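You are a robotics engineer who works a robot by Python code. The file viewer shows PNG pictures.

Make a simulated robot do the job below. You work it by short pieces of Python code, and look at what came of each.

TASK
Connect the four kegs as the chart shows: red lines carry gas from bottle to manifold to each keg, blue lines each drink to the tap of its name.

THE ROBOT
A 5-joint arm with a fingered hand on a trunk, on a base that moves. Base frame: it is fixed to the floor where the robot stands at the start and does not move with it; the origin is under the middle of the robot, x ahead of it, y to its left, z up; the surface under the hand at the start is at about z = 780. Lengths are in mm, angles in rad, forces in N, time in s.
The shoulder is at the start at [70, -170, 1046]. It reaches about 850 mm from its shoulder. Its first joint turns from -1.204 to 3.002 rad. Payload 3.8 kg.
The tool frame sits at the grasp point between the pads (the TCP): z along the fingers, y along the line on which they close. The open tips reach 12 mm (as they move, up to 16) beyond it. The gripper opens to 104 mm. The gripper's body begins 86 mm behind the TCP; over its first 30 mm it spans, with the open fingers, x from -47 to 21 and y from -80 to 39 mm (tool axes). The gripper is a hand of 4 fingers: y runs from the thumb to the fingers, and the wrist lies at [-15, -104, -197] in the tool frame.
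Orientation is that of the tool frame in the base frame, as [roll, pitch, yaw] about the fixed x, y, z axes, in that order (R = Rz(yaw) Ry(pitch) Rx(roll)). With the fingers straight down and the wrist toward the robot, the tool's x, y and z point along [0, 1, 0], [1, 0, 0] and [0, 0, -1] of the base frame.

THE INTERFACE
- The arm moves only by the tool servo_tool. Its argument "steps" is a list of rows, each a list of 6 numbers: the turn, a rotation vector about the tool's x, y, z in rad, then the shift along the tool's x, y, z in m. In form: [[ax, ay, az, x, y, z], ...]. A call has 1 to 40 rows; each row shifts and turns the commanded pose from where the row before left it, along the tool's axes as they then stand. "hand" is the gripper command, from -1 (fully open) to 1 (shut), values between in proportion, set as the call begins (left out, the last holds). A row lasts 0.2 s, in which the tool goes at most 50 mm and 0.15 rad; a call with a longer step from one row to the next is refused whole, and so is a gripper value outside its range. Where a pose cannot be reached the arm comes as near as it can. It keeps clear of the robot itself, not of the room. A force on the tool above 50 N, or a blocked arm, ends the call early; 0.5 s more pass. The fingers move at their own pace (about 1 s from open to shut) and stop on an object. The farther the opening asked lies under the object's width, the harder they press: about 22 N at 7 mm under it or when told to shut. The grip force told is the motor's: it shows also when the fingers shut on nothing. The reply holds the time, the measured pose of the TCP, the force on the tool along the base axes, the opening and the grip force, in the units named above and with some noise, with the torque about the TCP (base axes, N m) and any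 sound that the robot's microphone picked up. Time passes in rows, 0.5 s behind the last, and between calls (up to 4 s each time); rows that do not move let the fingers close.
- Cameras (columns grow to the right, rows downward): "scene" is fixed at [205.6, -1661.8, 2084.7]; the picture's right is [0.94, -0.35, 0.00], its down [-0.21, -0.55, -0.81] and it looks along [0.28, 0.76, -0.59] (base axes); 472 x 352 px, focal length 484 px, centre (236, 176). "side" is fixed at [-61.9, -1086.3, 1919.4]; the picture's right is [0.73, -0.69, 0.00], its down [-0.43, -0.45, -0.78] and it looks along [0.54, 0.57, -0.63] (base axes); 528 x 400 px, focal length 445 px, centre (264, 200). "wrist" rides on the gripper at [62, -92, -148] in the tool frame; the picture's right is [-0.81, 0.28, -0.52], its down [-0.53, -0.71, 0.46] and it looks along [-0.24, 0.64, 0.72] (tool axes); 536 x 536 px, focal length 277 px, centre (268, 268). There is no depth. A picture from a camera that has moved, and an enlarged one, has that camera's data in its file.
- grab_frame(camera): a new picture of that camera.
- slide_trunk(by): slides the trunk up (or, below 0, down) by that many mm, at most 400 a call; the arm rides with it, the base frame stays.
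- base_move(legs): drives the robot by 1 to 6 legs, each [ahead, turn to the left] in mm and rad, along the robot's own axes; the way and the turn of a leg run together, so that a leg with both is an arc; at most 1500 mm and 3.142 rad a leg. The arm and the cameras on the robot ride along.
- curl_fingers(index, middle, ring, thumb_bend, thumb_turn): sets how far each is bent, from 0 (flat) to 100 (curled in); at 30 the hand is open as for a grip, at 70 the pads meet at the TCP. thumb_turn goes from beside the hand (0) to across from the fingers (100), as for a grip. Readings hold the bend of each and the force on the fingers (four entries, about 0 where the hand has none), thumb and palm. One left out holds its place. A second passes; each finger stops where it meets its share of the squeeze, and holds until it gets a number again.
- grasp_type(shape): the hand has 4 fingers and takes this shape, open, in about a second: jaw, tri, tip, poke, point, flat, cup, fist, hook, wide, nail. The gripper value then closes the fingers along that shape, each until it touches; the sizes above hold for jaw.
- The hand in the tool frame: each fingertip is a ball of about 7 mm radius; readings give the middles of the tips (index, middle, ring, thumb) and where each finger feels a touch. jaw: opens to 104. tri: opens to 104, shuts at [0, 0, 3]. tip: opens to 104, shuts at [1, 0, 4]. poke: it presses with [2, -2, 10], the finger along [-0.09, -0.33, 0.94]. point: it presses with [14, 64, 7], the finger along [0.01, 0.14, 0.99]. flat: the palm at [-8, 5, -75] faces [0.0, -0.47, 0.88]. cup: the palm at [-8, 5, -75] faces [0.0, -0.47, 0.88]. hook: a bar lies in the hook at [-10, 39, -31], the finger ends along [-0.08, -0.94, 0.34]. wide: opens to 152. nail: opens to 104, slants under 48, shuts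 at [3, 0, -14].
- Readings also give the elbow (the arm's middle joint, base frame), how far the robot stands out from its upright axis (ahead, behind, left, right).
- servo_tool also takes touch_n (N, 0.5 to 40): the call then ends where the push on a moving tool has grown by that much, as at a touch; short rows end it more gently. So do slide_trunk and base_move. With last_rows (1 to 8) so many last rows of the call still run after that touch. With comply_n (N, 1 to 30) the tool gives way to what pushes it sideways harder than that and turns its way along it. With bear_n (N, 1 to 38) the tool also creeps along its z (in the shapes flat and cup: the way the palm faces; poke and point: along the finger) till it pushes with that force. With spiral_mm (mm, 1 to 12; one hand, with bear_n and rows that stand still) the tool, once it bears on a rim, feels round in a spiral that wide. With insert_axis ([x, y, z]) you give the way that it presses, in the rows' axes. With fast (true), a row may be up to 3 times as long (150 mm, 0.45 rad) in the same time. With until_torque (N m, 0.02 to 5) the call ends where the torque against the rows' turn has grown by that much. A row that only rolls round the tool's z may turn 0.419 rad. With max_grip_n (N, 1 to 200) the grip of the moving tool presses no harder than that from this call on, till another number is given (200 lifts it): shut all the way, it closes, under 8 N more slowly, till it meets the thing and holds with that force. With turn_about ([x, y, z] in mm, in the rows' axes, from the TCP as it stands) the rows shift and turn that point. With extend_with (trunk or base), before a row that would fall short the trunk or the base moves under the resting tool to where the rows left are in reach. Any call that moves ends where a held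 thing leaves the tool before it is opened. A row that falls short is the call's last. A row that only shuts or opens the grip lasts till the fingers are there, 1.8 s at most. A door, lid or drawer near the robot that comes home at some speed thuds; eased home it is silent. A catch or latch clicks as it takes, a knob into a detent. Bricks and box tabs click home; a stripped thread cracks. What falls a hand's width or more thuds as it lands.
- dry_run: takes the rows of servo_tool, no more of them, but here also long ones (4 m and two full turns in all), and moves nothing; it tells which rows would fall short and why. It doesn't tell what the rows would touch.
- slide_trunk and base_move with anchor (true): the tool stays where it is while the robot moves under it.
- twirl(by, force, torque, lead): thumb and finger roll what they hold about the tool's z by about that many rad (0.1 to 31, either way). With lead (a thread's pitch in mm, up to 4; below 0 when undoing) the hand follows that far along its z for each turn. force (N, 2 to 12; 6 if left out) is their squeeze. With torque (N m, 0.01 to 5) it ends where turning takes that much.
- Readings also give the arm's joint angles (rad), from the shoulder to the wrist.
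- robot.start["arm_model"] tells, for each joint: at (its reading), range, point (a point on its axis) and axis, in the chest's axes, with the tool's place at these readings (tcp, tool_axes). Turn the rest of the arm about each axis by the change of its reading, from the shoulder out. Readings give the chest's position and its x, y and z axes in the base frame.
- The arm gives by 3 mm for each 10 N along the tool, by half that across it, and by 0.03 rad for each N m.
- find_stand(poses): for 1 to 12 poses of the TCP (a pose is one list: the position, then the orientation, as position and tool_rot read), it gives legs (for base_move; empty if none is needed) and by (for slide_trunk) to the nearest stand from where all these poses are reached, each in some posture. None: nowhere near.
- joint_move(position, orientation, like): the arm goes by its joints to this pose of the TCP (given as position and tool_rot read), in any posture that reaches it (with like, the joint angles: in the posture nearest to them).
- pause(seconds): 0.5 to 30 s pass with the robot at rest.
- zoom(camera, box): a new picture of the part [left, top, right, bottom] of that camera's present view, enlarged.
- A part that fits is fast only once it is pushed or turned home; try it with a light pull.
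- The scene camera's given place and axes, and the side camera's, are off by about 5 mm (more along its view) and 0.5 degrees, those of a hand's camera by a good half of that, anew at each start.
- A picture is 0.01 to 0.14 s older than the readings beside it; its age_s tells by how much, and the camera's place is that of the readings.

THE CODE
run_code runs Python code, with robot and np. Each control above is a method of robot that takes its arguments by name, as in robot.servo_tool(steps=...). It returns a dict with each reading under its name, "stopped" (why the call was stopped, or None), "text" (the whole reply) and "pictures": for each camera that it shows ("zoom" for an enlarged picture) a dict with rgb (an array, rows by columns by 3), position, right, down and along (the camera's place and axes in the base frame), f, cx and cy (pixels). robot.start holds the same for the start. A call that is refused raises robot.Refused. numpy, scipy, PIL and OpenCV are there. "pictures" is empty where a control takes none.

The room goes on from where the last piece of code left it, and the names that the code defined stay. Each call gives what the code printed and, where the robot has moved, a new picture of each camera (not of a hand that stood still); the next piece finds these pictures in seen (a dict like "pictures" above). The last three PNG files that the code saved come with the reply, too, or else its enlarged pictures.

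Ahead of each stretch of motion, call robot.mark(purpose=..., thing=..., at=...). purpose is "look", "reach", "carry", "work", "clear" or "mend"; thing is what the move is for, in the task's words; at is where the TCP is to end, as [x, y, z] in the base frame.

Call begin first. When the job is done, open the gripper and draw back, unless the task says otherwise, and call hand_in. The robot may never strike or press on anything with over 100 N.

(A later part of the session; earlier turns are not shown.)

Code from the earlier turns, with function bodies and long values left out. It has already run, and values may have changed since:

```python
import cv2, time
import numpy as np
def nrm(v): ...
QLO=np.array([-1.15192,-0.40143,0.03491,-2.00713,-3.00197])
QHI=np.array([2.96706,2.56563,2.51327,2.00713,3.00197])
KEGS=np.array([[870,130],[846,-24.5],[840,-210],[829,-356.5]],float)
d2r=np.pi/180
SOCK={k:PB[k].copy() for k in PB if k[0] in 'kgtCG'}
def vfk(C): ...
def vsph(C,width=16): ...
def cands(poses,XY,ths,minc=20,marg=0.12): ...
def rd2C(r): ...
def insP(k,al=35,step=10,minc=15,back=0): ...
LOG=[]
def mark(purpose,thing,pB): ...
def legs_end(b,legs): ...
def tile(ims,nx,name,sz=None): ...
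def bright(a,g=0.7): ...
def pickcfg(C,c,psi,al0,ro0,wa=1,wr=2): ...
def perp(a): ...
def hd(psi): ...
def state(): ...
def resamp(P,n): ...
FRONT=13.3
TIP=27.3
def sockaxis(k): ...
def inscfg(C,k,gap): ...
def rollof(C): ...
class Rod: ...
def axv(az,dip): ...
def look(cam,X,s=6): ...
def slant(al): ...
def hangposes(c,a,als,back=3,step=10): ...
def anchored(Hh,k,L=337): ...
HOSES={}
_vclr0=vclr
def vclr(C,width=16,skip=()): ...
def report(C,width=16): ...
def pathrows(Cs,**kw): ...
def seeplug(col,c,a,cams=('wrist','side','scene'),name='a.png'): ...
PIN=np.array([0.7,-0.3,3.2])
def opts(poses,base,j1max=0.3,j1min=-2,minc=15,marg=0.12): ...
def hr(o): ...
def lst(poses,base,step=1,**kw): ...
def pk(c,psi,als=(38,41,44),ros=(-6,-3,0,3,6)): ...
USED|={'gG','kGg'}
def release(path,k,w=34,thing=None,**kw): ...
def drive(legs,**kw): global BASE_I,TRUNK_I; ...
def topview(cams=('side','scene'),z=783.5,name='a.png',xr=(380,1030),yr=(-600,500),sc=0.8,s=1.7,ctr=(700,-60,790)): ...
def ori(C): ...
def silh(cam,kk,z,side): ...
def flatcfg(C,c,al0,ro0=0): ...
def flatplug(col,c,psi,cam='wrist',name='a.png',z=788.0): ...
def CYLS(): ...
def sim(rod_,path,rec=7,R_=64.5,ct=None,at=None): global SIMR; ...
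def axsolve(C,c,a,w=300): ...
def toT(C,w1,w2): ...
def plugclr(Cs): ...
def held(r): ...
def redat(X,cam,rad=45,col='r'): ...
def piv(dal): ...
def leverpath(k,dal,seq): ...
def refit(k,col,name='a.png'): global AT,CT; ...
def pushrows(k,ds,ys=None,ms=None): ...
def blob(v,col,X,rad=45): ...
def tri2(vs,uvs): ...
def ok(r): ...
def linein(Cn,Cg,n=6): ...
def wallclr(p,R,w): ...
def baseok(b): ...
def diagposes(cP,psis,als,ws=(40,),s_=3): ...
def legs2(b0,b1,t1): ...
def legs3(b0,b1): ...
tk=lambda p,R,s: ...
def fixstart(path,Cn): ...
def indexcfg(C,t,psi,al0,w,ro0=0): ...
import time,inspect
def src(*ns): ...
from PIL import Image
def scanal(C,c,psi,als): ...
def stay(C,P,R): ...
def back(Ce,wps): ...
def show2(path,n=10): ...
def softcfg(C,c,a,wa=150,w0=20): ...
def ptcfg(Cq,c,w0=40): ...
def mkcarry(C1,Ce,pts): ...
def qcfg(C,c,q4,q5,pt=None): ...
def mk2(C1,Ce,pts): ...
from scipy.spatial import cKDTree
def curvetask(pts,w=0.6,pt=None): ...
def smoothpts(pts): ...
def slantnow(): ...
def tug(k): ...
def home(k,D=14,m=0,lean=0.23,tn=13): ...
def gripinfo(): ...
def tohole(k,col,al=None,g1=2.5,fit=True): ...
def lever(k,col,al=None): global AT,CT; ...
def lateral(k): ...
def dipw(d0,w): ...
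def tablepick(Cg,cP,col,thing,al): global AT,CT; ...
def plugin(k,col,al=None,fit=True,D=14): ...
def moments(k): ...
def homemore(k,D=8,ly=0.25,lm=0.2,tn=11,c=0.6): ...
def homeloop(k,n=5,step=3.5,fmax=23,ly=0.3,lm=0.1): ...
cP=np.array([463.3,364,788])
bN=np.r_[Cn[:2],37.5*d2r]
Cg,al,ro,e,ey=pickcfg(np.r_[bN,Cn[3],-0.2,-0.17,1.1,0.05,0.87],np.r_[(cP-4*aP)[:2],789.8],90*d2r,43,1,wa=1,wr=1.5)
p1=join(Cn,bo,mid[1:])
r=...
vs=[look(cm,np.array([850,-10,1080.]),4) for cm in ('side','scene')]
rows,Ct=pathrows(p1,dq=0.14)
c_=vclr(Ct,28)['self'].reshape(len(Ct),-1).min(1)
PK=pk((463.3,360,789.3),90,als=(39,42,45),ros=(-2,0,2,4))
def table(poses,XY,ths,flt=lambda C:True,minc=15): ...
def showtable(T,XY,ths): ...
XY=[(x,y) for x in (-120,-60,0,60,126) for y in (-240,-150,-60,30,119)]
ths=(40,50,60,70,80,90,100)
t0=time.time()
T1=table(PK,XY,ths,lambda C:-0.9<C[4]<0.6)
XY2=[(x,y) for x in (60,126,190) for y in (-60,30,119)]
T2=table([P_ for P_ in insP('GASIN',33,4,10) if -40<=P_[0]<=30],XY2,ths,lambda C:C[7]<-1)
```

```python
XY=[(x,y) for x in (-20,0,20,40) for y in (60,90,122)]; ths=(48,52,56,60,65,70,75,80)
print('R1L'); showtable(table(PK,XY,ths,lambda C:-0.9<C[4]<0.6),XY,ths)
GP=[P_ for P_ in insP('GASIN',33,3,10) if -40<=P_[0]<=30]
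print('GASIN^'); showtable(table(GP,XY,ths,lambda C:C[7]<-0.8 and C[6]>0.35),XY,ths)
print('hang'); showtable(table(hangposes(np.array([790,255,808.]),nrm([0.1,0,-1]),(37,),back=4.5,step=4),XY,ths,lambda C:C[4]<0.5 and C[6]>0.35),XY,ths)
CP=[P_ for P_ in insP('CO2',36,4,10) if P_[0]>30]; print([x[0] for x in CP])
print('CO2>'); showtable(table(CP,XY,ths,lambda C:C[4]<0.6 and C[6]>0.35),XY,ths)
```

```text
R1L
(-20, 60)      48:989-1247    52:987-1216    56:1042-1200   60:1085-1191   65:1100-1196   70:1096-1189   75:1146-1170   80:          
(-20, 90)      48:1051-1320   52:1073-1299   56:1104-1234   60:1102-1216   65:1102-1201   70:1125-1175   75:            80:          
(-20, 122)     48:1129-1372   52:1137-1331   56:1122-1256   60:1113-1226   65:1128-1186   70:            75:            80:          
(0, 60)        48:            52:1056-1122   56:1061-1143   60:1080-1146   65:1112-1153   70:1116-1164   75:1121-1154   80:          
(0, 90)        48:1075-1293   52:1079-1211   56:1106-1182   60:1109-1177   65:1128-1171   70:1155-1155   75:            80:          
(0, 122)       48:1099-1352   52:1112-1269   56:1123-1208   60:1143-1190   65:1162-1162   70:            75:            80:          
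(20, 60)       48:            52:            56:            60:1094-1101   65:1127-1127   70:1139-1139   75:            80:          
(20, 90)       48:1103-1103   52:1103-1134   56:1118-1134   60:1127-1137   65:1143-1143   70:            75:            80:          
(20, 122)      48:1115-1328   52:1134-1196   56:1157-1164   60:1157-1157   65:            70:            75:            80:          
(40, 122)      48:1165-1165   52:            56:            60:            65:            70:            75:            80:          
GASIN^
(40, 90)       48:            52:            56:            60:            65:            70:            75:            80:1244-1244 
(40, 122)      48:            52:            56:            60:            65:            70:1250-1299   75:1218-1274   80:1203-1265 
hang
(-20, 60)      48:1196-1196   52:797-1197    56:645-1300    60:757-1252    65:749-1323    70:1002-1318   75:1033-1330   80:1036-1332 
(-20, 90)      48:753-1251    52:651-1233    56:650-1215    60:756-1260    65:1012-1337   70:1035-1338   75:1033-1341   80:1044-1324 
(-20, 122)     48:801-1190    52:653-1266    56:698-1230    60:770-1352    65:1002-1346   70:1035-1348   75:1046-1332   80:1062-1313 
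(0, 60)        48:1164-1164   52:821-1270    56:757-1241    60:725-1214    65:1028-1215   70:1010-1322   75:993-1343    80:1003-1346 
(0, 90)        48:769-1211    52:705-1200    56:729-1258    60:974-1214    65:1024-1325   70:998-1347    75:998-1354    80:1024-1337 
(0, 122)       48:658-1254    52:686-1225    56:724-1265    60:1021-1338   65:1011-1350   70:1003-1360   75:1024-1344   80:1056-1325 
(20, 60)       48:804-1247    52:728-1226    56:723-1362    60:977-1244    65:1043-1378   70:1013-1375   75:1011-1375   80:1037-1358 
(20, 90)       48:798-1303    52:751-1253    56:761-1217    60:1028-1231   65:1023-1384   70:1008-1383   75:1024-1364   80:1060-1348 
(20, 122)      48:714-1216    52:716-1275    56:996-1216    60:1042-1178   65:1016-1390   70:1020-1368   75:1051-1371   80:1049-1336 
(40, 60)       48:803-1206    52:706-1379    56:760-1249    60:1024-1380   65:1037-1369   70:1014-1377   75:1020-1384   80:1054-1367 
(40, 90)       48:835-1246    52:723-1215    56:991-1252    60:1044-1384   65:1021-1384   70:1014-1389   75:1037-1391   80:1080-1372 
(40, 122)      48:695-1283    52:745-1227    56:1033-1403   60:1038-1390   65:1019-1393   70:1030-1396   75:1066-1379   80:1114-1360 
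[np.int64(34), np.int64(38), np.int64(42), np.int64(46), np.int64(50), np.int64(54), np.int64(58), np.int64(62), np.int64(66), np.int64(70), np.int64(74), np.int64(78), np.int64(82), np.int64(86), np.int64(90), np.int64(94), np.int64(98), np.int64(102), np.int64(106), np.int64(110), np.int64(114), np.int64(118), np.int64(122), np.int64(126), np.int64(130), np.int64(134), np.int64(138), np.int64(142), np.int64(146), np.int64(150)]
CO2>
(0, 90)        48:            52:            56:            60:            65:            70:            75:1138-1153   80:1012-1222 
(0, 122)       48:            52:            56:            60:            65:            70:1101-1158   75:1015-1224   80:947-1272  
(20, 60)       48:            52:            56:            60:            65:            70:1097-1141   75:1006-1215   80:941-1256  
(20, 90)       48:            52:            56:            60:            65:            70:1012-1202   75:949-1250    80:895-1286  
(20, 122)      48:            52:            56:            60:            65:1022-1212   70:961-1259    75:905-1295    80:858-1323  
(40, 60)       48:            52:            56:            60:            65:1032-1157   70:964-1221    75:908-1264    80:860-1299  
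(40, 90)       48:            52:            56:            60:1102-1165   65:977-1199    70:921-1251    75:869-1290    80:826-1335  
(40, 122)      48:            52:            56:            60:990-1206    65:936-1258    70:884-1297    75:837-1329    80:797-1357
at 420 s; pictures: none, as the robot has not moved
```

```python
b0=state()[:3]
for d,t in ((-230,40),(-260,45),(-280,50),(-300,42)):
    b1=legs_end(b0,[[d,t*d2r]])[-1]; print('S1',b1[:2].round(),round(b1[2]/d2r),baseok(b1)); lst(pk((463.3,360,789.5),90,als=(40,43),ros=(0,2,4)),b1,j1max=0.6,j1min=-1.0)
for b2 in ((60,119,75),(75,119,72),(75,119,80)):
    print('S2',b2); lst(GP,np.r_[b2[:2],b2[2]*d2r],j1max=1.2)
```

```text
S1 [ 32. -86.] 85 True
   (40, 2) 1111 [-0.11  0.76  2.19 -1.52  2.06] arm 26 hand 42 fing 1 hose 366
   (40, 4) 1135 [-0.13  0.73  2.14 -1.44  2.07] arm 45 hand 41 fing 0 hose 362
   (43, 2) 1098 [-0.13  0.8   2.22 -1.49  2.13] arm 23 hand 37 fing 1 hose 361
   (43, 4) 1120 [-0.16  0.77  2.17 -1.43  2.14] arm 39 hand 37 fing 0 hose 357
S1 [  31. -116.] 90 True
   (40, 0) 1114 [-0.14  0.85  2.13 -1.49  2.17] arm 52 hand 43 fing 1 hose 339
   (40, 2) 1136 [-0.16  0.82  2.08 -1.43  2.18] arm 67 hand 42 fing 1 hose 337
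   (40, 4) 1159 [-0.18  0.79  2.03 -1.36  2.19] arm 83 hand 41 fing 0 hose 335
   (43, 0) 1100 [-0.17  0.9   2.16 -1.48  2.25] arm 51 hand 38 fing 1 hose 332
   (43, 2) 1120 [-0.19  0.87  2.12 -1.42  2.26] arm 64 hand 37 fing 1 hose 330
   (43, 4) 1141 [-0.2   0.84  2.07 -1.36  2.27] arm 78 hand 37 fing 0 hose 329
S1 [  35. -137.] 95 True
   (40, 0) 1139 [-0.23  0.92  2.05 -1.43  2.32] arm 96 hand 43 fing 1 hose 305
   (40, 2) 1158 [-0.24  0.89  2.01 -1.37  2.33] arm 108 hand 42 fing 1 hose 305
   (40, 4) 1179 [-0.25  0.86  1.96 -1.31  2.33] arm 112 hand 41 fing 0 hose 306
   (43, 0) 1122 [-0.27  0.98  2.09 -1.42  2.41] arm 97 hand 38 fing 1 hose 295
   (43, 2) 1140 [-0.28  0.95  2.05 -1.37  2.42] arm 102 hand 37 fing 1 hose 296
   (43, 4) 1159 [-0.28  0.92  2.01 -1.31  2.42] arm 105 hand 37 fing 0 hose 297
S1 [   9. -150.] 87 True
   (40, 2) 1120 [ 0.06  0.7   1.95 -1.42  1.96] arm 27 hand 42 fing 1 hose 389
   (40, 4) 1148 [ 0.03  0.67  1.89 -1.34  1.97] arm 48 hand 41 fing 0 hose 388
   (43, 2) 1109 [ 0.03  0.73  1.98 -1.4   2.02] arm 21 hand 37 fing 1 hose 390
   (43, 4) 1135 [ 0.01  0.7   1.92 -1.33  2.03] arm 40 hand 37 fing 0 hose 389
S2 (60, 119, 75)
   15 1284 [ 0.92  1.1   0.64 -1.59  2.23] arm 114 hand 50 fing 7 hose 41
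   15 1388 [ 0.85  1.02  0.41 -1.32  2.33] arm 114 hand 50 fing 7 hose 41
   18 1244 [ 1.    1.13  0.68 -1.64  2.18] arm 110 hand 50 fing 7 hose 39
   18 1418 [ 0.9   1.    0.26 -1.18  2.34] arm 110 hand 50 fing 7 hose 39
   21 1218 [ 1.07  1.15  0.69 -1.67  2.15] arm 107 hand 51 fing 7 hose 37
   24 1197 [ 1.14  1.16  0.69 -1.69  2.13] arm 104 hand 51 fing 7 hose 35
S2 (75, 119, 72)
   15 1269 [ 0.9   1.06  0.8  -1.7   2.23] arm 114 hand 50 fing 7 hose 41
   15 1429 [ 0.77  0.93  0.48 -1.31  2.39] arm 114 hand 50 fing 7 hose 41
   18 1232 [ 0.98  1.08  0.82 -1.75  2.19] arm 110 hand 50 fing 7 hose 39
   18 1459 [ 0.82  0.91  0.32 -1.16  2.41] arm 110 hand 50 fing 7 hose 39
   21 1206 [ 1.06  1.09  0.82 -1.78  2.16] arm 107 hand 51 fing 7 hose 37
   21 1474 [ 0.89  0.91  0.17 -1.04  2.4 ] arm 107 hand 51 fing 7 hose 37
   24 1184 [ 1.13  1.1   0.82 -1.8   2.14] arm 104 hand 51 fing 7 hose 35
   27 1165 [ 1.19  1.11  0.81 -1.81  2.13] arm 101 hand 52 fing 7 hose 33
S2 (75, 119, 80)
   3 1290 [ 0.71  1.18  0.7  -1.67  2.25] arm 98 hand 47 fing 7 hose 52
   3 1360 [ 0.66  1.11  0.58 -1.52  2.33] arm 98 hand 47 fing 7 hose 52
   6 1242 [ 0.8   1.23  0.75 -1.74  2.19] arm 107 hand 47 fing 7 hose 49
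   6 1411 [ 0.68  1.06  0.42 -1.35  2.38] arm 107 hand 47 fing 7 hose 49
   9 1215 [ 0.87  1.25  0.77 -1.77  2.15] arm 116 hand 48 fing 7 hose 46
   9 1436 [ 0.72  1.04  0.3  -1.23  2.4 ] arm 116 hand 48 fing 7 hose 46
   12 1196 [ 0.94  1.26  0.77 -1.78  2.13] arm 118 hand 49 fing 7 hose 44
   12 1452 [ 0.78  1.04  0.19 -1.13  2.4 ] arm 118 hand 49 fing 7 hose 44
   15 1179 [ 1.01  1.27  0.77 -1.79  2.11] arm 114 hand 50 fing 7 hose 41
   18 1166 [ 1.07  1.28  0.77 -1.8   2.1 ] arm 110 hand 50 fing 7 hose 39
   21 1153 [ 1.13  1.28  0.77 -1.81  2.09] arm 107 hand 51 fing 7 hose 37
   24 1142 [ 1.19  1.29  0.76 -1.81  2.08] arm 104 hand 51 fing 7 hose 35
at 420 s; pictures: none, as the robot has not moved
```

```python
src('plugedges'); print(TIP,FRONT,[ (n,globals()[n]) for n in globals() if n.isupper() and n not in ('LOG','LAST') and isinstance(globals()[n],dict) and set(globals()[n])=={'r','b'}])
BL={}
for nm,c in (('B4',(695,283)),('B3',(619,84)),('B2',(601,383)),('B1',(518,139))):
    BL[nm]=seeplug('b',[c[0],c[1],789.5],hd(90*d2r),cams=('side','scene'),name=nm+'.png' if nm in('B4','B3') else None)
topview(name='top.png')
```

```text
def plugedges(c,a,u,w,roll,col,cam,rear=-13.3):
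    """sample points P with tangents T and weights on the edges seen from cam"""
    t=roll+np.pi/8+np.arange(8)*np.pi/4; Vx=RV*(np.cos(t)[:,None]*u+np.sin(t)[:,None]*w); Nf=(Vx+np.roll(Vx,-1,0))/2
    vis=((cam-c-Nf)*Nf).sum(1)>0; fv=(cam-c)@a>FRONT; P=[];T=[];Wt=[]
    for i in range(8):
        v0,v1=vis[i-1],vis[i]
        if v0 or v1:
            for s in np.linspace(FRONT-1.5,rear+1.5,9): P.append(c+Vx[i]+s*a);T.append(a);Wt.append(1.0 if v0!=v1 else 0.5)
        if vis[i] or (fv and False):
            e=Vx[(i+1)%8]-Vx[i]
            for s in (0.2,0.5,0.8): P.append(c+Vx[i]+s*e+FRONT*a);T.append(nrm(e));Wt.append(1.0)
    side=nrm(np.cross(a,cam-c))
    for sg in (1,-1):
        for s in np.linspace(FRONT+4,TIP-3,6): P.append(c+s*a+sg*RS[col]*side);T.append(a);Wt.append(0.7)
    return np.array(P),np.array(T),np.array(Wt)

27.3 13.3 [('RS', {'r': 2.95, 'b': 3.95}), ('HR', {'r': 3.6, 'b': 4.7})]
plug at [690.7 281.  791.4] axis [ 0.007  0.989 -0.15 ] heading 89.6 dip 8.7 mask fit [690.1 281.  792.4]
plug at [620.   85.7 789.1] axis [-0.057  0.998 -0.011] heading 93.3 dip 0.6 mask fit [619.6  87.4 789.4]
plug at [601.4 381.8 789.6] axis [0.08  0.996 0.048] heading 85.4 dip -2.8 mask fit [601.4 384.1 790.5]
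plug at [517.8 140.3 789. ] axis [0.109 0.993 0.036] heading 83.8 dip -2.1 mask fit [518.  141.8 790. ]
at 420 s; pictures: B4.png, B3.png, top.png
```

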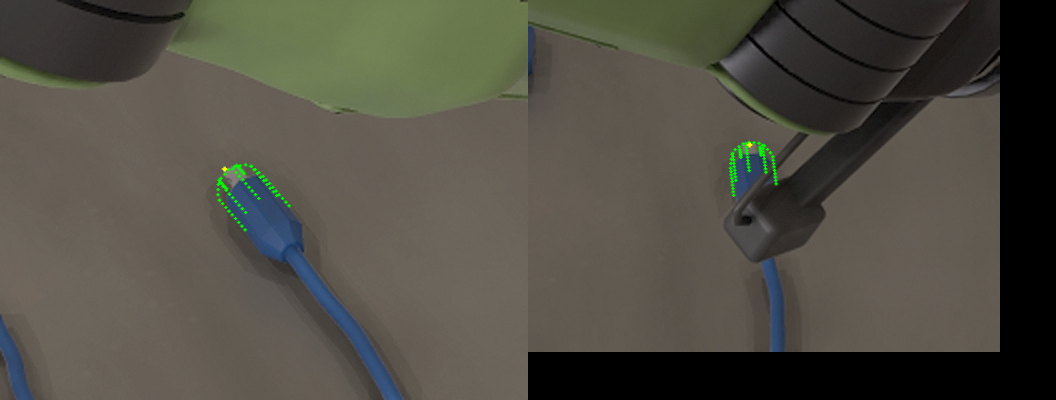

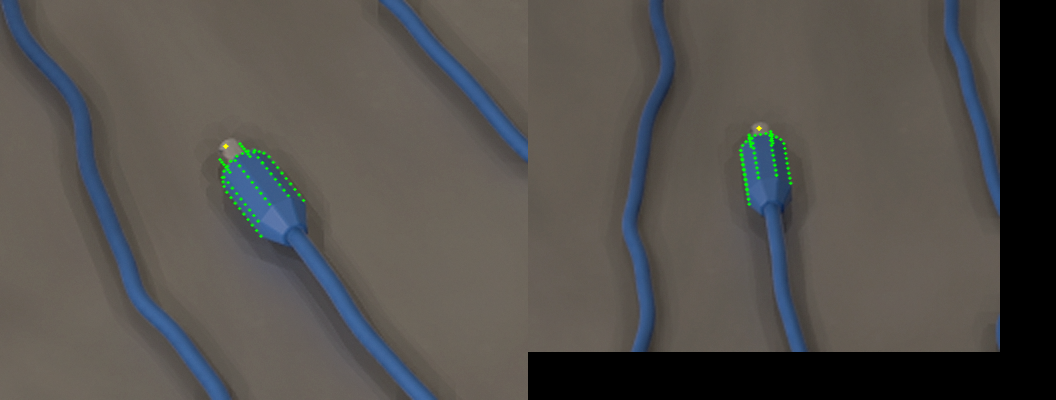

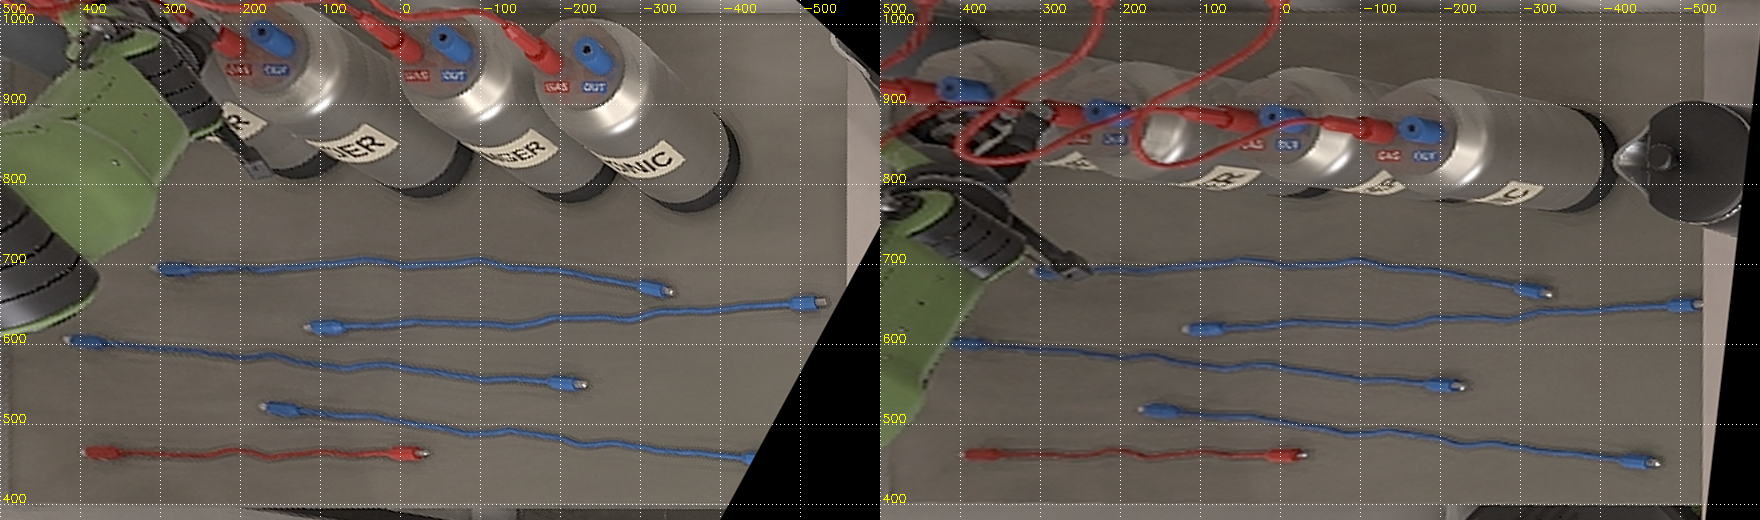

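```python
print({k_:(v[[0,-1]].round().tolist()) for k_,v in HOSES.items()}); print(HOSES['R4'][::3].round())
def plugsph(k): 
    a=sockaxis(k); u,w=perp(a)[:2]; return np.array([SOCK[k]-a*s+4.5*(np.cos(t)*u+np.sin(t)*w) for s in (5,15,25) for t in np.arange(4)*np.pi/2])
def hosesph():
    return np.vstack([resamp(h,int(np.linalg.norm(np.diff(h,axis=0),axis=1).sum()/10)+2) for h in HOSES.values()]+[plugsph(k_) for k_ in USED])
def poseclr(p,R,w=24):
    Cq=state(); p0,R0,Ph,rh,nF=vsph(Cq,w)[:5]; L=(Ph[0]-p0[0])@R0[0]; P=p+L@R.T
    d=cKDTree(hosesph()).query(P)[0]-rh-3; return d[:nF].min(),d[nF:].min()
for k_ in ('kLo','kCo','kGo','kTo'):
    print(k_)
    for al in (40,):
        s=''
        for l,p,R in insP(k_,al,10,0):
            if -100<=l<=60:
                f=[poseclr(p+[0,0,z],R) for z in (0,20,40)]; s+=' %d:(%.0f,%.0f)'%(l,min(x[0] for x in f),min(x[1] for x in f))
        print('  ',al,s)
```

```text
{'R3': [[963.0, -186.0, 1084.0], [842.0, -187.0, 992.0]], 'R4': [[962.0, -355.0, 1083.0], [830.0, -334.0, 992.0]], 'R5': [[964.0, 154.0, 1084.0], [873.0, 153.0, 992.0]], 'R2': [[964.0, -16.0, 1084.0], [848.0, -1.0, 992.0]]}
[[ 962. -355. 1083.]
 [ 903. -330. 1075.]
 [ 866. -312. 1089.]
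 [ 834. -304. 1115.]
 [ 801. -308. 1141.]
 [ 773. -323. 1136.]
 [ 794. -335. 1106.]
 [ 817. -339. 1073.]
 [ 831. -330. 1036.]]
kLo
   40  -90:(-9,-15) -80:(-10,-26) -70:(-11,-39) -60:(-15,-28) -50:(-10,-15) -40:(-10,-16) -30:(-10,-17) -20:(-11,-17) -10:(-8,-10) 0:(-3,-13) 10:(3,-37) 20:(9,-35) 30:(11,-35) 40:(8,-37) 50:(8,-38) 60:(10,-36)
kCo
   40  -90:(-11,-9) -80:(-15,-17) -70:(-17,-26) -60:(-12,-25) -50:(-10,-14) -40:(-8,-16) -30:(-12,-18) -20:(-9,-5) -10:(-6,6) 0:(3,14) 10:(10,-8) 20:(15,-27) 30:(20,-41) 40:(9,-31) 50:(-2,-31) 60:(-12,-26)
kGo
   40  -90:(-9,-30) -80:(-10,-33) -70:(-10,-22) -60:(-7,-17) -50:(-8,-12) -40:(-11,-14) -30:(-8,-10) -20:(-5,-2) -10:(1,8) 0:(8,-5) 10:(14,-22) 20:(17,-34) 30:(8,-35) 40:(2,-27) 50:(-3,-18) 60:(-6,-17)
kTo
   40  -90:(-11,-23) -80:(-5,-25) -70:(-4,-20) -60:(-6,-17) -50:(-6,-13) -40:(-11,-15) -30:(-12,-18) -20:(-5,-7) -10:(-0,3) 0:(7,12) 10:(10,21) 20:(13,31) 30:(17,40) 40:(21,49) 50:(26,57) 60:(31,63)
at 420 s; pictures: none, as the robot has not moved
```

```python
PAIR={'L':('tL','kLo'),'C':('tC','kCo'),'G':('tG','kGo'),'T':('tT','kTo')}
RED=np.c_[hosesph(),np.full(len(hosesph()),3.)]
def loopshape(t,k_,bulge=(-120,0,40),sph=None):
    A=SOCK[k_]+[0,0,36]; Bq=SOCK[t]-[36,0,0]; best=None
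    for s in np.linspace(0,3,40):
        P=smoothpts([A,A+[-5,0,40],(A+Bq)/2+np.array(bulge)*s,Bq-[45,0,0],Bq]); L=np.linalg.norm(np.diff(P,axis=0),axis=1).sum()
        if L>557: break
    rd=anchored(P,t,557); rd.rest(SOCK[k_]+[0,0,13.3],np.array([0,0,-1.]),sph,n=250); return rd
LS={}
for n_,(t,k_) in PAIR.items():
    rd=loopshape(t,k_,sph=RED); LS[n_]=rd.X.copy(); print(n_,[tuple(x) for x in rd.X[:-2:max(1,len(rd.X)//9)].round().astype(int).tolist()])
def drawloops(Ls,name,extra=None):
    im=np.full((900,1300,3),255,np.uint8); sc=1.1
    def top(P): return np.c_[(500-P[:,1])*sc,(1030-P[:,0])*sc].astype(np.int32)
    def fr(P): return np.c_[(500-P[:,1])*sc,450+(1230-P[:,2])*sc*0.98].astype(np.int32)
    for kx,ky in KEGS: cv2.circle(im,tuple(top(np.array([[kx,ky,0]]))[0].tolist()),int(65*sc),(150,150,150),1)
    for H,col in [(h,(220,0,0)) for h in HOSES.values()]+[(h,(0,0,220)) for h in Ls]:
        for f in (top,fr): cv2.polylines(im,[f(h_) for h_ in [H]],False,col,2)
    if extra is not None:
        for s in extra:
            for f in (top,fr): cv2.circle(im,tuple(f(s[None,:3])[0].tolist()),int(s[3]*sc),(0,150,0),1)
    Image.fromarray(im).save(name)
drawloops(list(LS.values()),'a.png')
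def poseclr2(p,R,H,w=24):
    Cq=state(); p0,R0,Ph,rh,nF=vsph(Cq,w)[:5]; L=(Ph[0]-p0[0])@R0[0]; P=p+L@R.T
    return (cKDTree(resamp(H,80)).query(P)[0]-rh-3).min()
for n_,(t,k_) in PAIR.items():
    l,p,R=min(insP(k_,38,5,0),key=lambda x:abs(x[0]))
    l2,p2,R2=min(insP(t,34,5,0),key=lambda x:abs(x[0]+10))
    print(n_,'post hand vs',{m_:round(min(poseclr2(p+[0,0,z],R,LS[m_]) for z in (0,20,40))) for m_ in LS if m_!=n_},'tap hand vs',{m_:round(poseclr2(p2,R2,LS[m_])) for m_ in LS if m_!=n_})
```

```text
L [(873, 101, 1006), (855, 80, 1065), (818, 27, 1057), (796, -27, 1023), (790, -90, 1006), (801, -151, 1029), (822, -183, 1084), (851, -190, 1144), (896, -187, 1194)]
C [(848, -53, 1006), (824, -40, 1065), (773, -1, 1056), (746, 48, 1020), (753, 111, 1003), (785, 161, 1031), (820, 175, 1087), (852, 168, 1145), (898, 157, 1194)]
G [(842, -239, 1006), (814, -241, 1065), (753, -258, 1056), (723, -300, 1015), (742, -359, 998), (787, -393, 1030), (824, -392, 1086), (854, -375, 1144), (896, -359, 1193)]
T [(830, -386, 1006), (821, -369, 1072), (800, -311, 1089), (789, -247, 1070), (789, -182, 1052), (800, -117, 1060), (821, -65, 1097), (850, -33, 1148), (897, -18, 1194)]
L post hand vs {'C': 22, 'G': 232, 'T': 63} tap hand vs {'C': 204, 'G': 127, 'T': 101}
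C post hand vs {'L': -7, 'G': 94, 'T': -8} tap hand vs {'L': 161, 'G': 400, 'T': 128}
G post hand vs {'L': 8, 'C': 135, 'T': -10} tap hand vs {'L': 102, 'C': 288, 'T': 151}
T post hand vs {'L': 149, 'C': 281, 'G': -7} tap hand vs {'L': 128, 'C': 104, 'G': 258}
at 420 s; pictures: a.png
```

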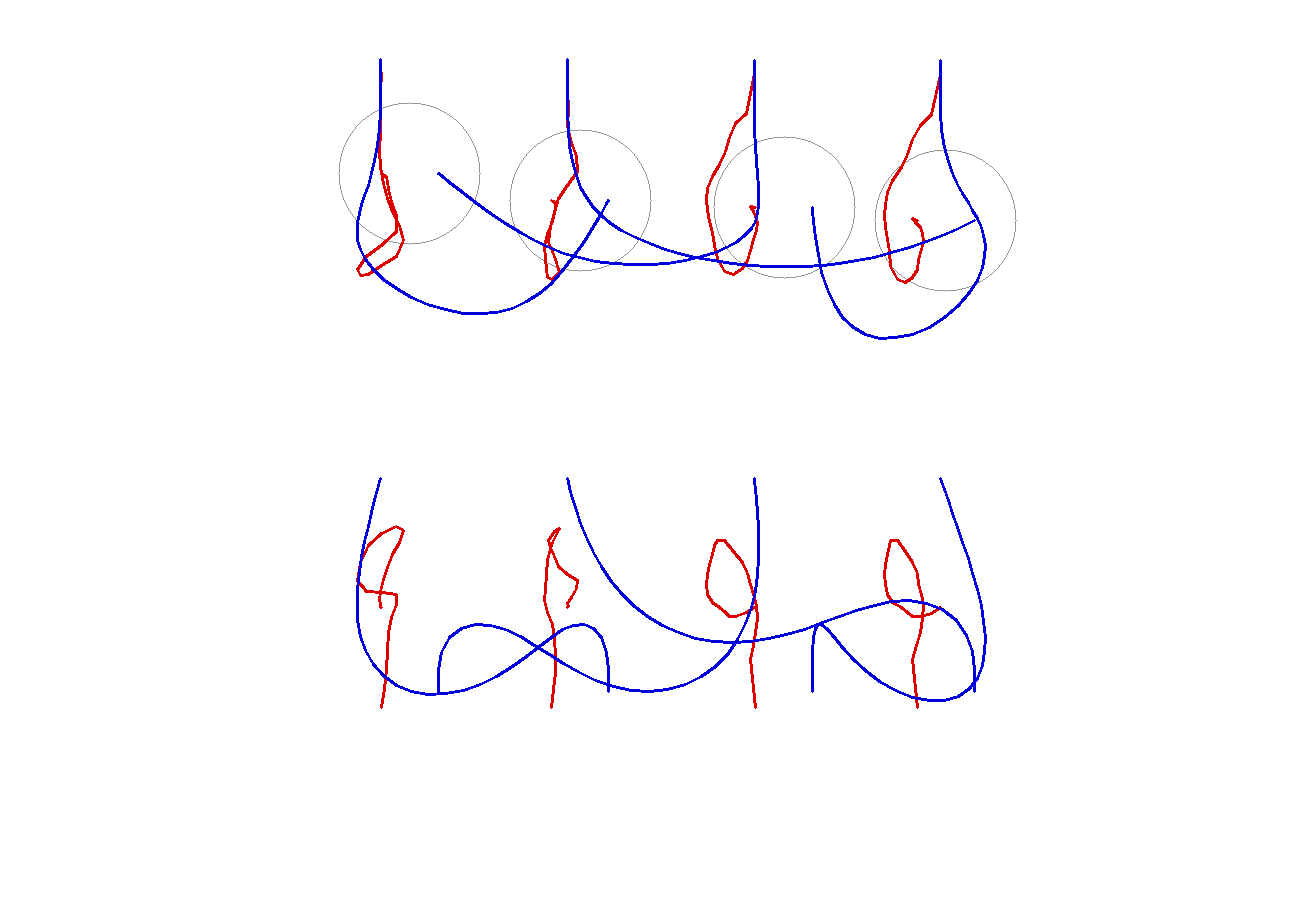

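```python
def rng(T,xy,ths):
    return ' '.join('%d:%d-%d'%(t,min(c[3] for l,c in o),max(c[3] for l,c in o)) for t in ths for o in [T.get((xy[0],xy[1],t))] if o)
XY=[(126,119),(60,119),(126,0),(60,0),(0,0),(126,-120),(60,-120),(0,-120),(60,-230),(0,-230)]; ths=(0,10,20,30,40,50,60,70,80,90)
def pkp(c,psi): c=np.array([c[0],c[1],789.3]); return pk(c-4*hd(psi*d2r),psi,als=(38,41,44),ros=(-2,0,2,4))
def tapP(t): return [P_ for P_ in insP(t,33,3,12) if -30<=P_[0]<=25]
def postP(k_,lo=-10,hi=6): return [P_ for P_ in insP(k_,38,2,10) if lo<=P_[0]<=hi]
fp=lambda C:-0.95<C[4]<0.6 and C[6]>0.35
ft=lambda C:-1.75<C[7]<-0.8 and C[6]>0.4
JOB=dict(B4=(pkp((691,282),90),fp),tC=(tapP('tC'),ft),pC=(pkp((730,290),100),fp),kCo=(postP('kCo'),fp),
         B3=(pkp((620,86),93),fp),tG=(tapP('tG'),ft),pG=(pkp((715,-220),100),fp),kGo=(postP('kGo',-14,0),fp),
         B2=(pkp((601,383),85),fp),tL=(tapP('tL'),ft),pL=(pkp((715,-50),100),fp),kLo=(postP('kLo',-14,0),fp),
         B1=(pkp((518,141),84),fp),tT=(tapP('tT'),ft),pT=(pkp((700,110),100),fp),kTo=(postP('kTo',-4,40),fp))
TB={n_:table(P_,XY,ths,f_) for n_,(P_,f_) in JOB.items()}
for grp in (('B4','tC','pC','kCo'),('B3','tG','pG','kGo'),('B2','tL','pL','kLo'),('B1','tT','pT','kTo')):
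    print('=====',grp)
    for xy in XY:
        rs=[rng(TB[n_],xy,ths) for n_ in grp]
        if sum(bool(x) for x in rs)>=3:
            print(xy)
            for n_,x in zip(grp,rs): print('     ',n_,x)
```

```text
===== ('B4', 'tC', 'pC', 'kCo')
(126, 119)
      B4 50:1049-1055 60:1183-1470
      tC 
      pC 50:1049-1062 60:1171-1215 70:1304-1411 80:1434-1452
      kCo 20:1027-1048 30:781-1272 40:1392-1425
(60, 119)
      B4 60:1163-1294 70:1347-1456
      tC 60:1325-1395 70:1316-1412 80:1238-1462 90:1220-1237
      pC 50:1015-1015 60:1140-1151 70:1242-1306 80:1347-1398
      kCo 30:835-1153 40:1287-1318 50:1392-1448 60:1445-1474
(126, 0)
      B4 40:1327-1327 50:1271-1355 60:1067-1456 70:1122-1321
      tC 
      pC 70:1133-1163 80:1269-1428 90:1443-1443
      kCo 30:1099-1137 40:1288-1308 50:1445-1473
(60, 0)
      B4 60:1090-1094 70:1124-1434 80:1272-1438
      tC 70:1397-1397 80:1309-1376 90:1282-1363
      pC 70:1118-1121 80:1217-1322 90:1336-1383
      kCo 30:1020-1020 40:1202-1214 50:1355-1367 60:1462-1477
(0, 0)
      B4 60:1077-1077 70:1111-1111 80:1208-1394 90:1365-1392
      tC 
      pC 70:1079-1083 80:1173-1208 90:1253-1306
      kCo 40:843-1122 50:1246-1269 60:1362-1405 70:1416-1477
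(126, -120)
      B4 50:1173-1173 60:1165-1276 70:1164-1286 80:1159-1301 90:1210-1273
      tC 
      pC 70:1041-1061 90:1204-1413
      kCo 40:1134-1169 50:1270-1308 60:1478-1478
(60, -120)
      B4 40:1188-1188 50:1153-1271 60:1233-1323 70:1265-1322 80:1224-1370 90:1232-1323
      tC 
      pC 70:1036-1054 90:1182-1269
      kCo 40:994-1120 50:1231-1232 60:1375-1386
(0, -120)
      B4 90:1209-1346
      tC 
      pC 70:973-1013 90:1148-1156
      kCo 50:824-1177 60:1289-1294 70:1405-1445
===== ('B3', 'tG', 'pG', 'kGo')
(126, 119)
      B3 20:1009-1016 30:1133-1151 40:1249-1294 50:1378-1447 60:1476-1476
      tG 30:1381-1458 40:1267-1463 50:1141-1261 60:1101-1197
      pG 10:718-936 20:1056-1092 30:1138-1172 40:1182-1220 50:1221-1221
      kGo 20:800-1226 30:1316-1366 40:1392-1456
(60, 119)
      B3 30:1093-1098 40:1204-1235 50:1316-1370 60:1422-1467
      tG 
      pG 20:732-943 30:1020-1074 40:1078-1133
      kGo 30:894-1233 40:1257-1347 50:1391-1391
(126, 0)
      B3 50:1213-1409 60:1479-1479
      tG 20:1317-1383 30:1258-1463 40:1232-1427 50:1151-1228 60:1067-1243 70:1027-1265
      pG 10:866-883 20:1067-1089 30:1167-1189 40:1236-1264 50:1286-1319 60:1316-1332
      kGo 20:836-1164 30:740-1334 40:1431-1475
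(60, 0)
      B3 40:1050-1064 50:1175-1255 60:1356-1469
      tG 60:1207-1433
      pG 20:915-969 30:1081-1110 40:1165-1196 50:1218-1253 60:1246-1264
      kGo 30:783-1218 40:1329-1364 50:1413-1471
(0, 0)
      B3 40:1023-1036 50:1150-1174 60:1272-1372 70:1415-1452
      tG 
      pG 30:943-1000 40:1071-1111 50:1129-1173
      kGo 30:935-1027 40:927-1244 50:1291-1359
(126, -120)
      B3 50:1302-1302 60:1109-1477
      tG 20:1415-1415 30:1366-1366 50:1429-1474 70:1032-1053 80:989-1195 90:1059-1233
      pG 20:979-1000 30:1122-1134 40:1217-1237 50:1296-1326 60:1357-1393
      kGo 30:1217-1226 40:1382-1386
(60, -120)
      B3 60:1112-1473 70:1477-1477
      tG 40:1339-1425 50:1292-1376 60:1257-1478 70:1137-1267
      pG 30:1041-1060 40:1154-1173 50:1236-1263 60:1296-1330 70:1338-1338
      kGo 30:861-1130 40:1282-1287 50:1414-1448
(0, -120)
      B3 60:1112-1126 70:1244-1430 80:1454-1454
      tG 
      pG 30:912-956 40:1075-1099 50:1166-1194 60:1225-1260 70:1265-1271
      kGo 40:822-1191 50:1309-1329 60:1401-1452
(60, -230)
      B3 50:1312-1312 60:1026-1453 70:1170-1460
      tG 40:1389-1389 50:1288-1380 60:1249-1472 70:1228-1467 80:1118-1246
      pG 40:1082-1092 50:1190-1208 60:1280-1313 70:1349-1385
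      kGo 40:1168-1188 50:1308-1329 60:1474-1474
(0, -230)
      B3 60:1030-1073 70:1292-1422 80:1199-1439
      tG 
      pG 40:1006-1027 50:1128-1144 60:1218-1243 70:1281-1315
      kGo 40:912-1123 50:1235-1242 60:1371-1381 70:1461-1476
===== ('B2', 'tL', 'pL', 'kLo')
(126, 119)
      B2 
      tL 20:1325-1371 30:1248-1365 40:1274-1442 50:1192-1468 60:1077-1203 70:1022-1222 80:1000-1265
      pL 20:1043-1063 30:1156-1175 40:1236-1261 50:1298-1330 60:1336-1369
      kLo 40:1221-1229 50:1378-1389
(60, 119)
      B2 40:1121-1315 50:1136-1301 60:1057-1253 70:1140-1220
      tL 50:1333-1476 60:1217-1475 70:1137-1212
      pL 20:872-937 30:1074-1098 40:1169-1195 50:1235-1267 60:1272-1307
      kLo 40:1119-1164 50:1283-1293 60:1428-1470
(126, 0)
      B2 80:1071-1162 90:1149-1192
      tL 30:1420-1420 50:1453-1453 80:995-1042 90:986-1192
      pL 20:913-913 30:1081-1090 40:1190-1204 50:1280-1308 60:1358-1397 70:1400-1422
      kLo 40:1065-1094 50:1227-1239 60:1340-1477
(60, 0)
      B2 70:1130-1194 80:1123-1233
      tL 40:1344-1429 50:1281-1372 60:1258-1446 70:1164-1475 80:1100-1233
      pL 30:997-1018 40:1128-1143 50:1222-1245 60:1297-1330 70:1340-1372
      kLo 50:1164-1207 60:1286-1305 70:1461-1477
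(0, 0)
      B2 50:1121-1121 60:1126-1241 70:1160-1286 80:1162-1302 90:1251-1282
      tL 
      pL 30:902-902 40:1051-1072 50:1156-1179 60:1230-1261 70:1270-1305
      kLo 50:1042-1154 60:1217-1236 70:1335-1347 80:1429-1471
(126, -120)
      B2 90:1077-1175
      tL 90:992-992
      pL 40:1068-1078 50:1184-1212 60:1297-1355 70:1410-1455
      kLo 40:1390-1390 50:1440-1440 60:1225-1472 70:1312-1463
(60, -120)
      B2 80:1112-1162 90:1138-1245
      tL 50:1321-1392 60:1281-1398 70:1234-1460 80:1169-1468 90:1146-1250
      pL 40:1013-1033 50:1142-1152 60:1242-1280 70:1336-1381 80:1388-1394
      kLo 60:1181-1242 70:1284-1293 80:1459-1468
(0, -120)
      B2 70:1109-1129 80:1127-1244 90:1180-1303
      tL 
      pL 50:1084-1096 60:1188-1209 70:1269-1303 80:1313-1340
      kLo 60:1100-1175 70:1220-1254 80:1313-1330 90:1414-1435
(60, -230)
      B2 90:1097-1149
      tL 60:1333-1416 70:1325-1382 80:1277-1433 90:1229-1386
      pL 50:1013-1013 60:1140-1151 70:1245-1320 80:1361-1414
      kLo 70:1200-1224 80:1276-1464 90:1346-1469
(0, -230)
      B2 90:1103-1214
      tL 
      pL 60:1096-1105 70:1195-1232 80:1284-1330 90:1338-1338
      kLo 70:1122-1139 80:1210-1229 90:1289-1291
===== ('B1', 'tT', 'pT', 'kTo')
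(126, 119)
      B1 40:1383-1472
      tT 90:975-1066
      pT 30:1048-1059 40:1168-1180 50:1266-1298 60:1362-1407 70:1423-1444
      kTo 
(60, 119)
      B1 40:1218-1455
      tT 40:1382-1382 50:1287-1431 60:1251-1352 70:1223-1475 80:1116-1254
      pT 30:968-994 40:1113-1123 50:1216-1236 60:1303-1337 70:1364-1398
      kTo 
(60, 0)
      B1 40:1167-1370 50:1177-1177
      tT 50:1382-1382 60:1300-1472 70:1319-1468 80:1229-1472 90:1146-1237
      pT 50:1112-1117 60:1218-1262 70:1328-1387 80:1400-1419
      kTo 30:968-1178 40:1212-1283
(60, -120)
      B1 
      tT 70:1315-1412 80:1268-1382 90:1253-1334
      pT 60:1085-1094 70:1196-1274 80:1330-1421 90:1419-1419
      kTo 30:825-1232 40:1005-1362 50:1276-1437
(0, -120)
      B1 50:1046-1195 60:1113-1202 70:1128-1188
      tT 
      pT 60:1052-1058 70:1163-1187 80:1258-1327 90:1341-1365
      kTo 40:968-1231 50:1205-1325
(60, -230)
      B1 80:1076-1140 90:1137-1177
      tT 
      pT 80:1175-1296 90:1304-1400
      kTo 30:831-1165 40:787-1332 50:1199-1454 60:1321-1479
(0, -230)
      B1 70:1127-1158 80:1105-1205
      tT 
      pT 80:1150-1166 90:1234-1322
      kTo 40:836-1219 50:1063-1353 60:1289-1431
at 420 s; pictures: none, as the robot has not moved
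```

```python
b0=state()[:3]
for th in (76,80,84):
    bb=np.array([60,0,th*d2r]); print('== heading',th)
    print(' B4'); lst(pk((691,278,789.5),90,als=(42,),ros=(-1,1,3)),bb,j1max=0.6,j1min=-1)
    print(' pC'); lst(pk((722,280,789.5),115,als=(42,),ros=(-3,-1,1,3)),bb,j1max=0.6,j1min=-1)
    for hh in (1300,1350,1400,1450):
        CT,AT=PIN+4*slant(33),slant(33)
        Ci,e=inscfg(np.r_[bb,hh,0.6,1.2,0.8,-1.6,2.3],'tC',-14); Ce,e2=inscfg(Ci,'tC',24); print('  tC',hh,Ci[4:].round(2),Ce[4:].round(2),'roll %.0f %.0f e %.1f'%(rollof(Ci),rollof(Ce),e+e2),report(Ci,12))
```

```text
== heading 76
 B4
   (42, 3) 1430 [0.1  0.55 0.49 0.14 1.76] arm 102 hand 38 fing 1 hose 196
 pC
   (42, -3) 1202 [-0.55  1.23  1.33  0.07  2.27] arm 75 hand 41 fing 0 hose 150
   (42, -1) 1194 [-0.59  1.29  1.35  0.08  2.35] arm 70 hand 40 fing 1 hose 145
   (42, 1) 1187 [-0.62  1.33  1.35  0.09  2.42] arm 66 hand 39 fing 1 hose 140
   (42, 3) 1181 [-0.66  1.38  1.35  0.11  2.49] arm 61 hand 38 fing 1 hose 135
  tC 1300 [ 1.22  1.16  0.67 -1.7   2.15] [ 0.98  1.16  0.95 -1.92  2.17] roll 28 16 e 0.0 fing 10@0 hand 57@0 arm 155@0 body 315@0 self 266@0 cam 90@0 hose 85@0 jlim 0.30
  tC 1350 [ 1.06  1.14  0.67 -1.66  2.19] [ 0.83  1.14  0.94 -1.88  2.22] roll 21 10 e 0.0 fing 10@0 hand 61@0 arm 154@0 body 315@0 self 263@0 cam 90@0 hose 87@0 jlim 0.35
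  tC 1400 [ 0.95  1.1   0.63 -1.59  2.24] [ 0.73  1.1   0.91 -1.82  2.28] roll 17 6 e 0.0 fing 10@0 hand 63@0 arm 153@0 body 315@0 self 258@0 cam 90@0 hose 89@0 jlim 0.42
  tC 1450 [ 0.88  1.06  0.55 -1.49  2.29] [ 0.66  1.05  0.85 -1.73  2.35] roll 15 5 e 0.0 fing 10@0 hand 64@0 arm 152@0 body 315@0 self 253@0 cam 90@0 hose 89@0 jlim 0.52
== heading 80
 B4
   (42, 3) 1440 [0.21 0.56 0.16 0.35 1.76] arm 102 hand 38 fing 1 hose 196
 pC
   (42, -3) 1249 [-0.5   1.09  1.16  0.17  2.17] arm 75 hand 41 fing 0 hose 148
   (42, -1) 1238 [-0.55  1.15  1.19  0.16  2.25] arm 70 hand 40 fing 1 hose 143
   (42, 1) 1229 [-0.59  1.2   1.22  0.16  2.33] arm 66 hand 39 fing 1 hose 138
   (42, 3) 1220 [-0.63  1.25  1.23  0.17  2.4 ] arm 61 hand 38 fing 1 hose 133
  tC 1300 [ 1.18  1.24  0.65 -1.7   2.13] [ 0.89  1.25  0.92 -1.92  2.15] roll 25 10 e 0.0 fing 10@0 hand 59@0 arm 155@0 body 313@0 self 269@0 cam 90@0 hose 86@0 jlim 0.31
  tC 1350 [ 1.    1.21  0.64 -1.65  2.18] [ 0.74  1.21  0.91 -1.88  2.21] roll 17 4 e 0.0 fing 10@0 hand 63@0 arm 154@0 body 313@0 self 267@0 cam 90@0 hose 89@0 jlim 0.36
  tC 1400 [ 0.89  1.17  0.59 -1.58  2.24] [ 0.64  1.17  0.86 -1.82  2.28] roll 13 0 e 0.0 fing 10@0 hand 65@0 arm 153@0 body 313@0 self 262@0 cam 90@0 hose 90@0 jlim 0.43
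  tC 1450 [ 0.83  1.13  0.5  -1.47  2.29] [ 0.58  1.11  0.8  -1.73  2.34] roll 11 -1 e 0.0 fing 10@0 hand 66@0 arm 152@0 body 313@0 self 257@0 cam 90@0 hose 91@0 jlim 0.46
== heading 84
 B4
 pC
   (42, -3) 1292 [-0.43  0.98  0.95  0.3   2.08] arm 75 hand 41 fing 0 hose 148
   (42, -1) 1279 [-0.49  1.03  1.    0.27  2.17] arm 70 hand 40 fing 1 hose 142
   (42, 1) 1268 [-0.54  1.08  1.05  0.26  2.25] arm 66 hand 39 fing 1 hose 137
   (42, 3) 1257 [-0.59  1.13  1.08  0.25  2.32] arm 61 hand 38 fing 1 hose 132
  tC 1300 [ 1.13  1.32  0.61 -1.68  2.12] [ 0.78  1.32  0.88 -1.92  2.14] roll 21 3 e 0.0 fing 10@0 hand 61@0 arm 155@0 body 312@0 self 271@0 cam 90@0 hose 87@0 jlim 0.33
  tC 1350 [ 0.94  1.28  0.58 -1.63  2.17] [ 0.64  1.28  0.85 -1.87  2.2 ] roll 12 -4 e 0.0 fing 10@0 hand 65@0 arm 154@0 body 312@0 self 270@0 cam 90@0 hose 90@0 jlim 0.37
  tC 1400 [ 0.83  1.24  0.52 -1.56  2.23] [ 0.55  1.22  0.8  -1.81  2.27] roll 8 -7 e 0.0 fing 10@0 hand 67@0 arm 153@0 body 312@0 self 265@0 cam 90@0 hose 92@0 jlim 0.45
  tC 1450 [ 0.79  1.19  0.42 -1.44  2.29] [ 0.51  1.17  0.73 -1.72  2.34] roll 8 -7 e 0.0 fing 10@0 hand 67@0 arm 152@0 body 312@0 self 261@0 cam 90@0 hose 92@0 jlim 0.39
at 420 s; pictures: none, as the robot has not moved
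```

```python
SEEDS=([-0.1,0.6,1.5,-0.5,1.7],[-0.55,1.2,1.3,0.1,2.3],[0.1,0.5,0.6,0.1,1.7],[-0.3,0.3,1.6,-0.4,1.2])
def bestpick(c,psi,bb,hh,al0=42,ro0=1,back=4):
    c=np.r_[np.array(c[:2],float)-back*hd(psi*d2r)[:2],789.7]; best=None
    for s in SEEDS:
        C,al,ro,e,ey=pickcfg(np.r_[bb[:3],hh,s],c,psi*d2r,al0,ro0,wa=1,wr=2)
        if e>0.3 or abs(ey)>0.5 or (C[4:]<QLO+0.13).any() or (C[4:]>QHI-0.13).any() or C[6]<0.3: continue
        cost=np.hypot(al-al0,2*(ro-ro0))
        if best is None or cost<best[0]-0.01: best=(cost,C,al,ro)
    return best
def pickmap(c,psi,xy,ths,hs):
    print('     '+''.join('%10d'%h_ for h_ in hs))
    for th in ths:
        s='%4d '%th
        for hh in hs:
            b_=bestpick(c,psi,np.r_[xy,th*d2r],hh)
            s+='%10s'%('%.0f/%.0f%s'%(b_[2],b_[3],'' if vclr(b_[1],28)['self'].min()>100 else '!') if b_ and b_[0]<12 else '.')
        print(s)
pickmap((691,282),90,(60,0),(64,68,72,76,80),(1200,1250,1300,1350,1400,1440))
pickmap((722,284),105,(60,0),(72,76,80,84,88),(1200,1250,1300,1350,1400,1440))
```

```text
1200      1250      1300      1350      1400      1440
  64          .     48/-3     45/-3     43/-2     41/-2         .
  68      48/-1     46/-1     44/-1     43/-0      42/0         .
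  72       44/0      43/1      42/1      41/1      41/2         .
  76       38/2      40/2      40/2      39/3      40/3         .
  80          .      36/2      37/3      37/4      37/4         .
           1200      1250      1300      1350      1400      1440
  72          .         .         .         .         .         .
  76       41/1     47/-2         .         .         .         .
  80          .      41/2     45/-2         .         .         .
  84          .      32/4      41/2     43/-2         .         .
  88          .         .      35/4      42/1         .         .
at 420 s; pictures: none, as the robot has not moved
```

```python
bN=np.array([60,0,72*d2r]); HN=1410; k='tC'
cP=np.array([690.7,283,788.]); aP=hd(90*d2r)
_,Cg,al,ro=bestpick(cP,90,bN,HN); print(Cg[4:].round(2),al,ro,report(Cg,28))
CT,AT=PIN+4*slant(41),slant(41); CT0,AT0=CT.copy(),AT.copy()
CT,AT=piv(-8); Ci,e=inscfg(np.r_[bN,HN,0.9,1.1,0.7,-1.6,2.3],k,-14); Ce,e2=inscfg(Ci,k,24); print(Ci[4:].round(2),Ce[4:].round(2),rollof(Ci),rollof(Ce),e+e2,report(Ci,12))
def fitblue(P0):
    vs=[look(cm,np.array([650,-50,790.]),1.7) for cm in ('side','scene')]
    return P0
B4=np.array([cP-22*aP,[694,170,783.5],[704,50,783.5],[700,0,783.5],[704,-100,783.5],[690,-200,783.5],[672,-290,788]]); print(np.linalg.norm(np.diff(B4,axis=0),axis=1).sum())
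rd0=Rod(B4,557); rd0.rest(cP,aP)
C=Cg; ws=[]
for c,a in (((692,320,920),axv(90,-35)),((694,345,1100),axv(90,-60)),((698,360,1280),axv(85,-70)),((705,355,1400),axv(70,-70)),((770,290,1370),axv(40,-50)),((850,205,1280),axv(12,-22)),((890,165,1222),axv(2,-5))):
    C=softcfg(C,np.array(c,float),a,wa=100,w0=25); ws.append(C)
show2(np.array(ws+[Ce]),8)
```

```text
[ 0.05  0.54  0.73 -0.02  1.71] 41.63598342165043 1.7531341366418136 fing 1@0 hand 40@0 arm 103@0 body 316@0 self 177@0 cam 90@0 hose 197@0 jlim 0.70
[ 0.99  1.02  0.65 -1.57  2.26] [ 0.78  1.02  0.93 -1.8   2.3 ] 20.692362414433095 11.75096723496421 0.0005655508771900331 fing 10@0 hand 61@0 arm 152@0 body 316@0 self 252@0 cam 90@0 hose 87@0 jlim 0.44
554.6944418274162
[692. 320. 920.] [-0.03  0.82  0.57] [-0.11  0.69  1.02  0.21  2.16] y [ 0.99  0.11 -0.1 ] clr 93
[ 694.  346. 1100.] [-0.03  0.5   0.87] [-0.14  0.93  1.15  0.56  2.71] y [ 0.88  0.42 -0.21] clr 66
[ 699.  362. 1278.] [-0.21  0.23  0.95] [0.04 1.11 1.14 0.83 2.88] y [0.76 0.65 0.01] clr 39
[ 707.  358. 1398.] [-0.37  0.08  0.93] [0.22 1.22 1.12 0.89 2.88] y [0.72 0.65 0.23] clr 105
[ 774.  293. 1367.] [-0.35  0.15  0.92] [0.22 1.24 0.81 1.11 2.88] y [0.78 0.59 0.2 ] clr 87
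[ 855.  207. 1275.] [-0.06  0.04  1.  ] [0.47 1.05 0.15 1.35 2.88] y [0.95 0.31 0.05] clr -7
[ 896.  168. 1217.] [0.07 0.27 0.96] [0.31 1.09 0.15 1.15 2.88] y [ 0.99  0.13 -0.11] clr -9
[ 913.  154. 1203.] [ 1. -0. -0.] [ 0.78  1.02  0.93 -1.8   2.3 ] y [-0.   -0.98 -0.2 ] clr 48
at 420 s; pictures: none, as the robot has not moved
```

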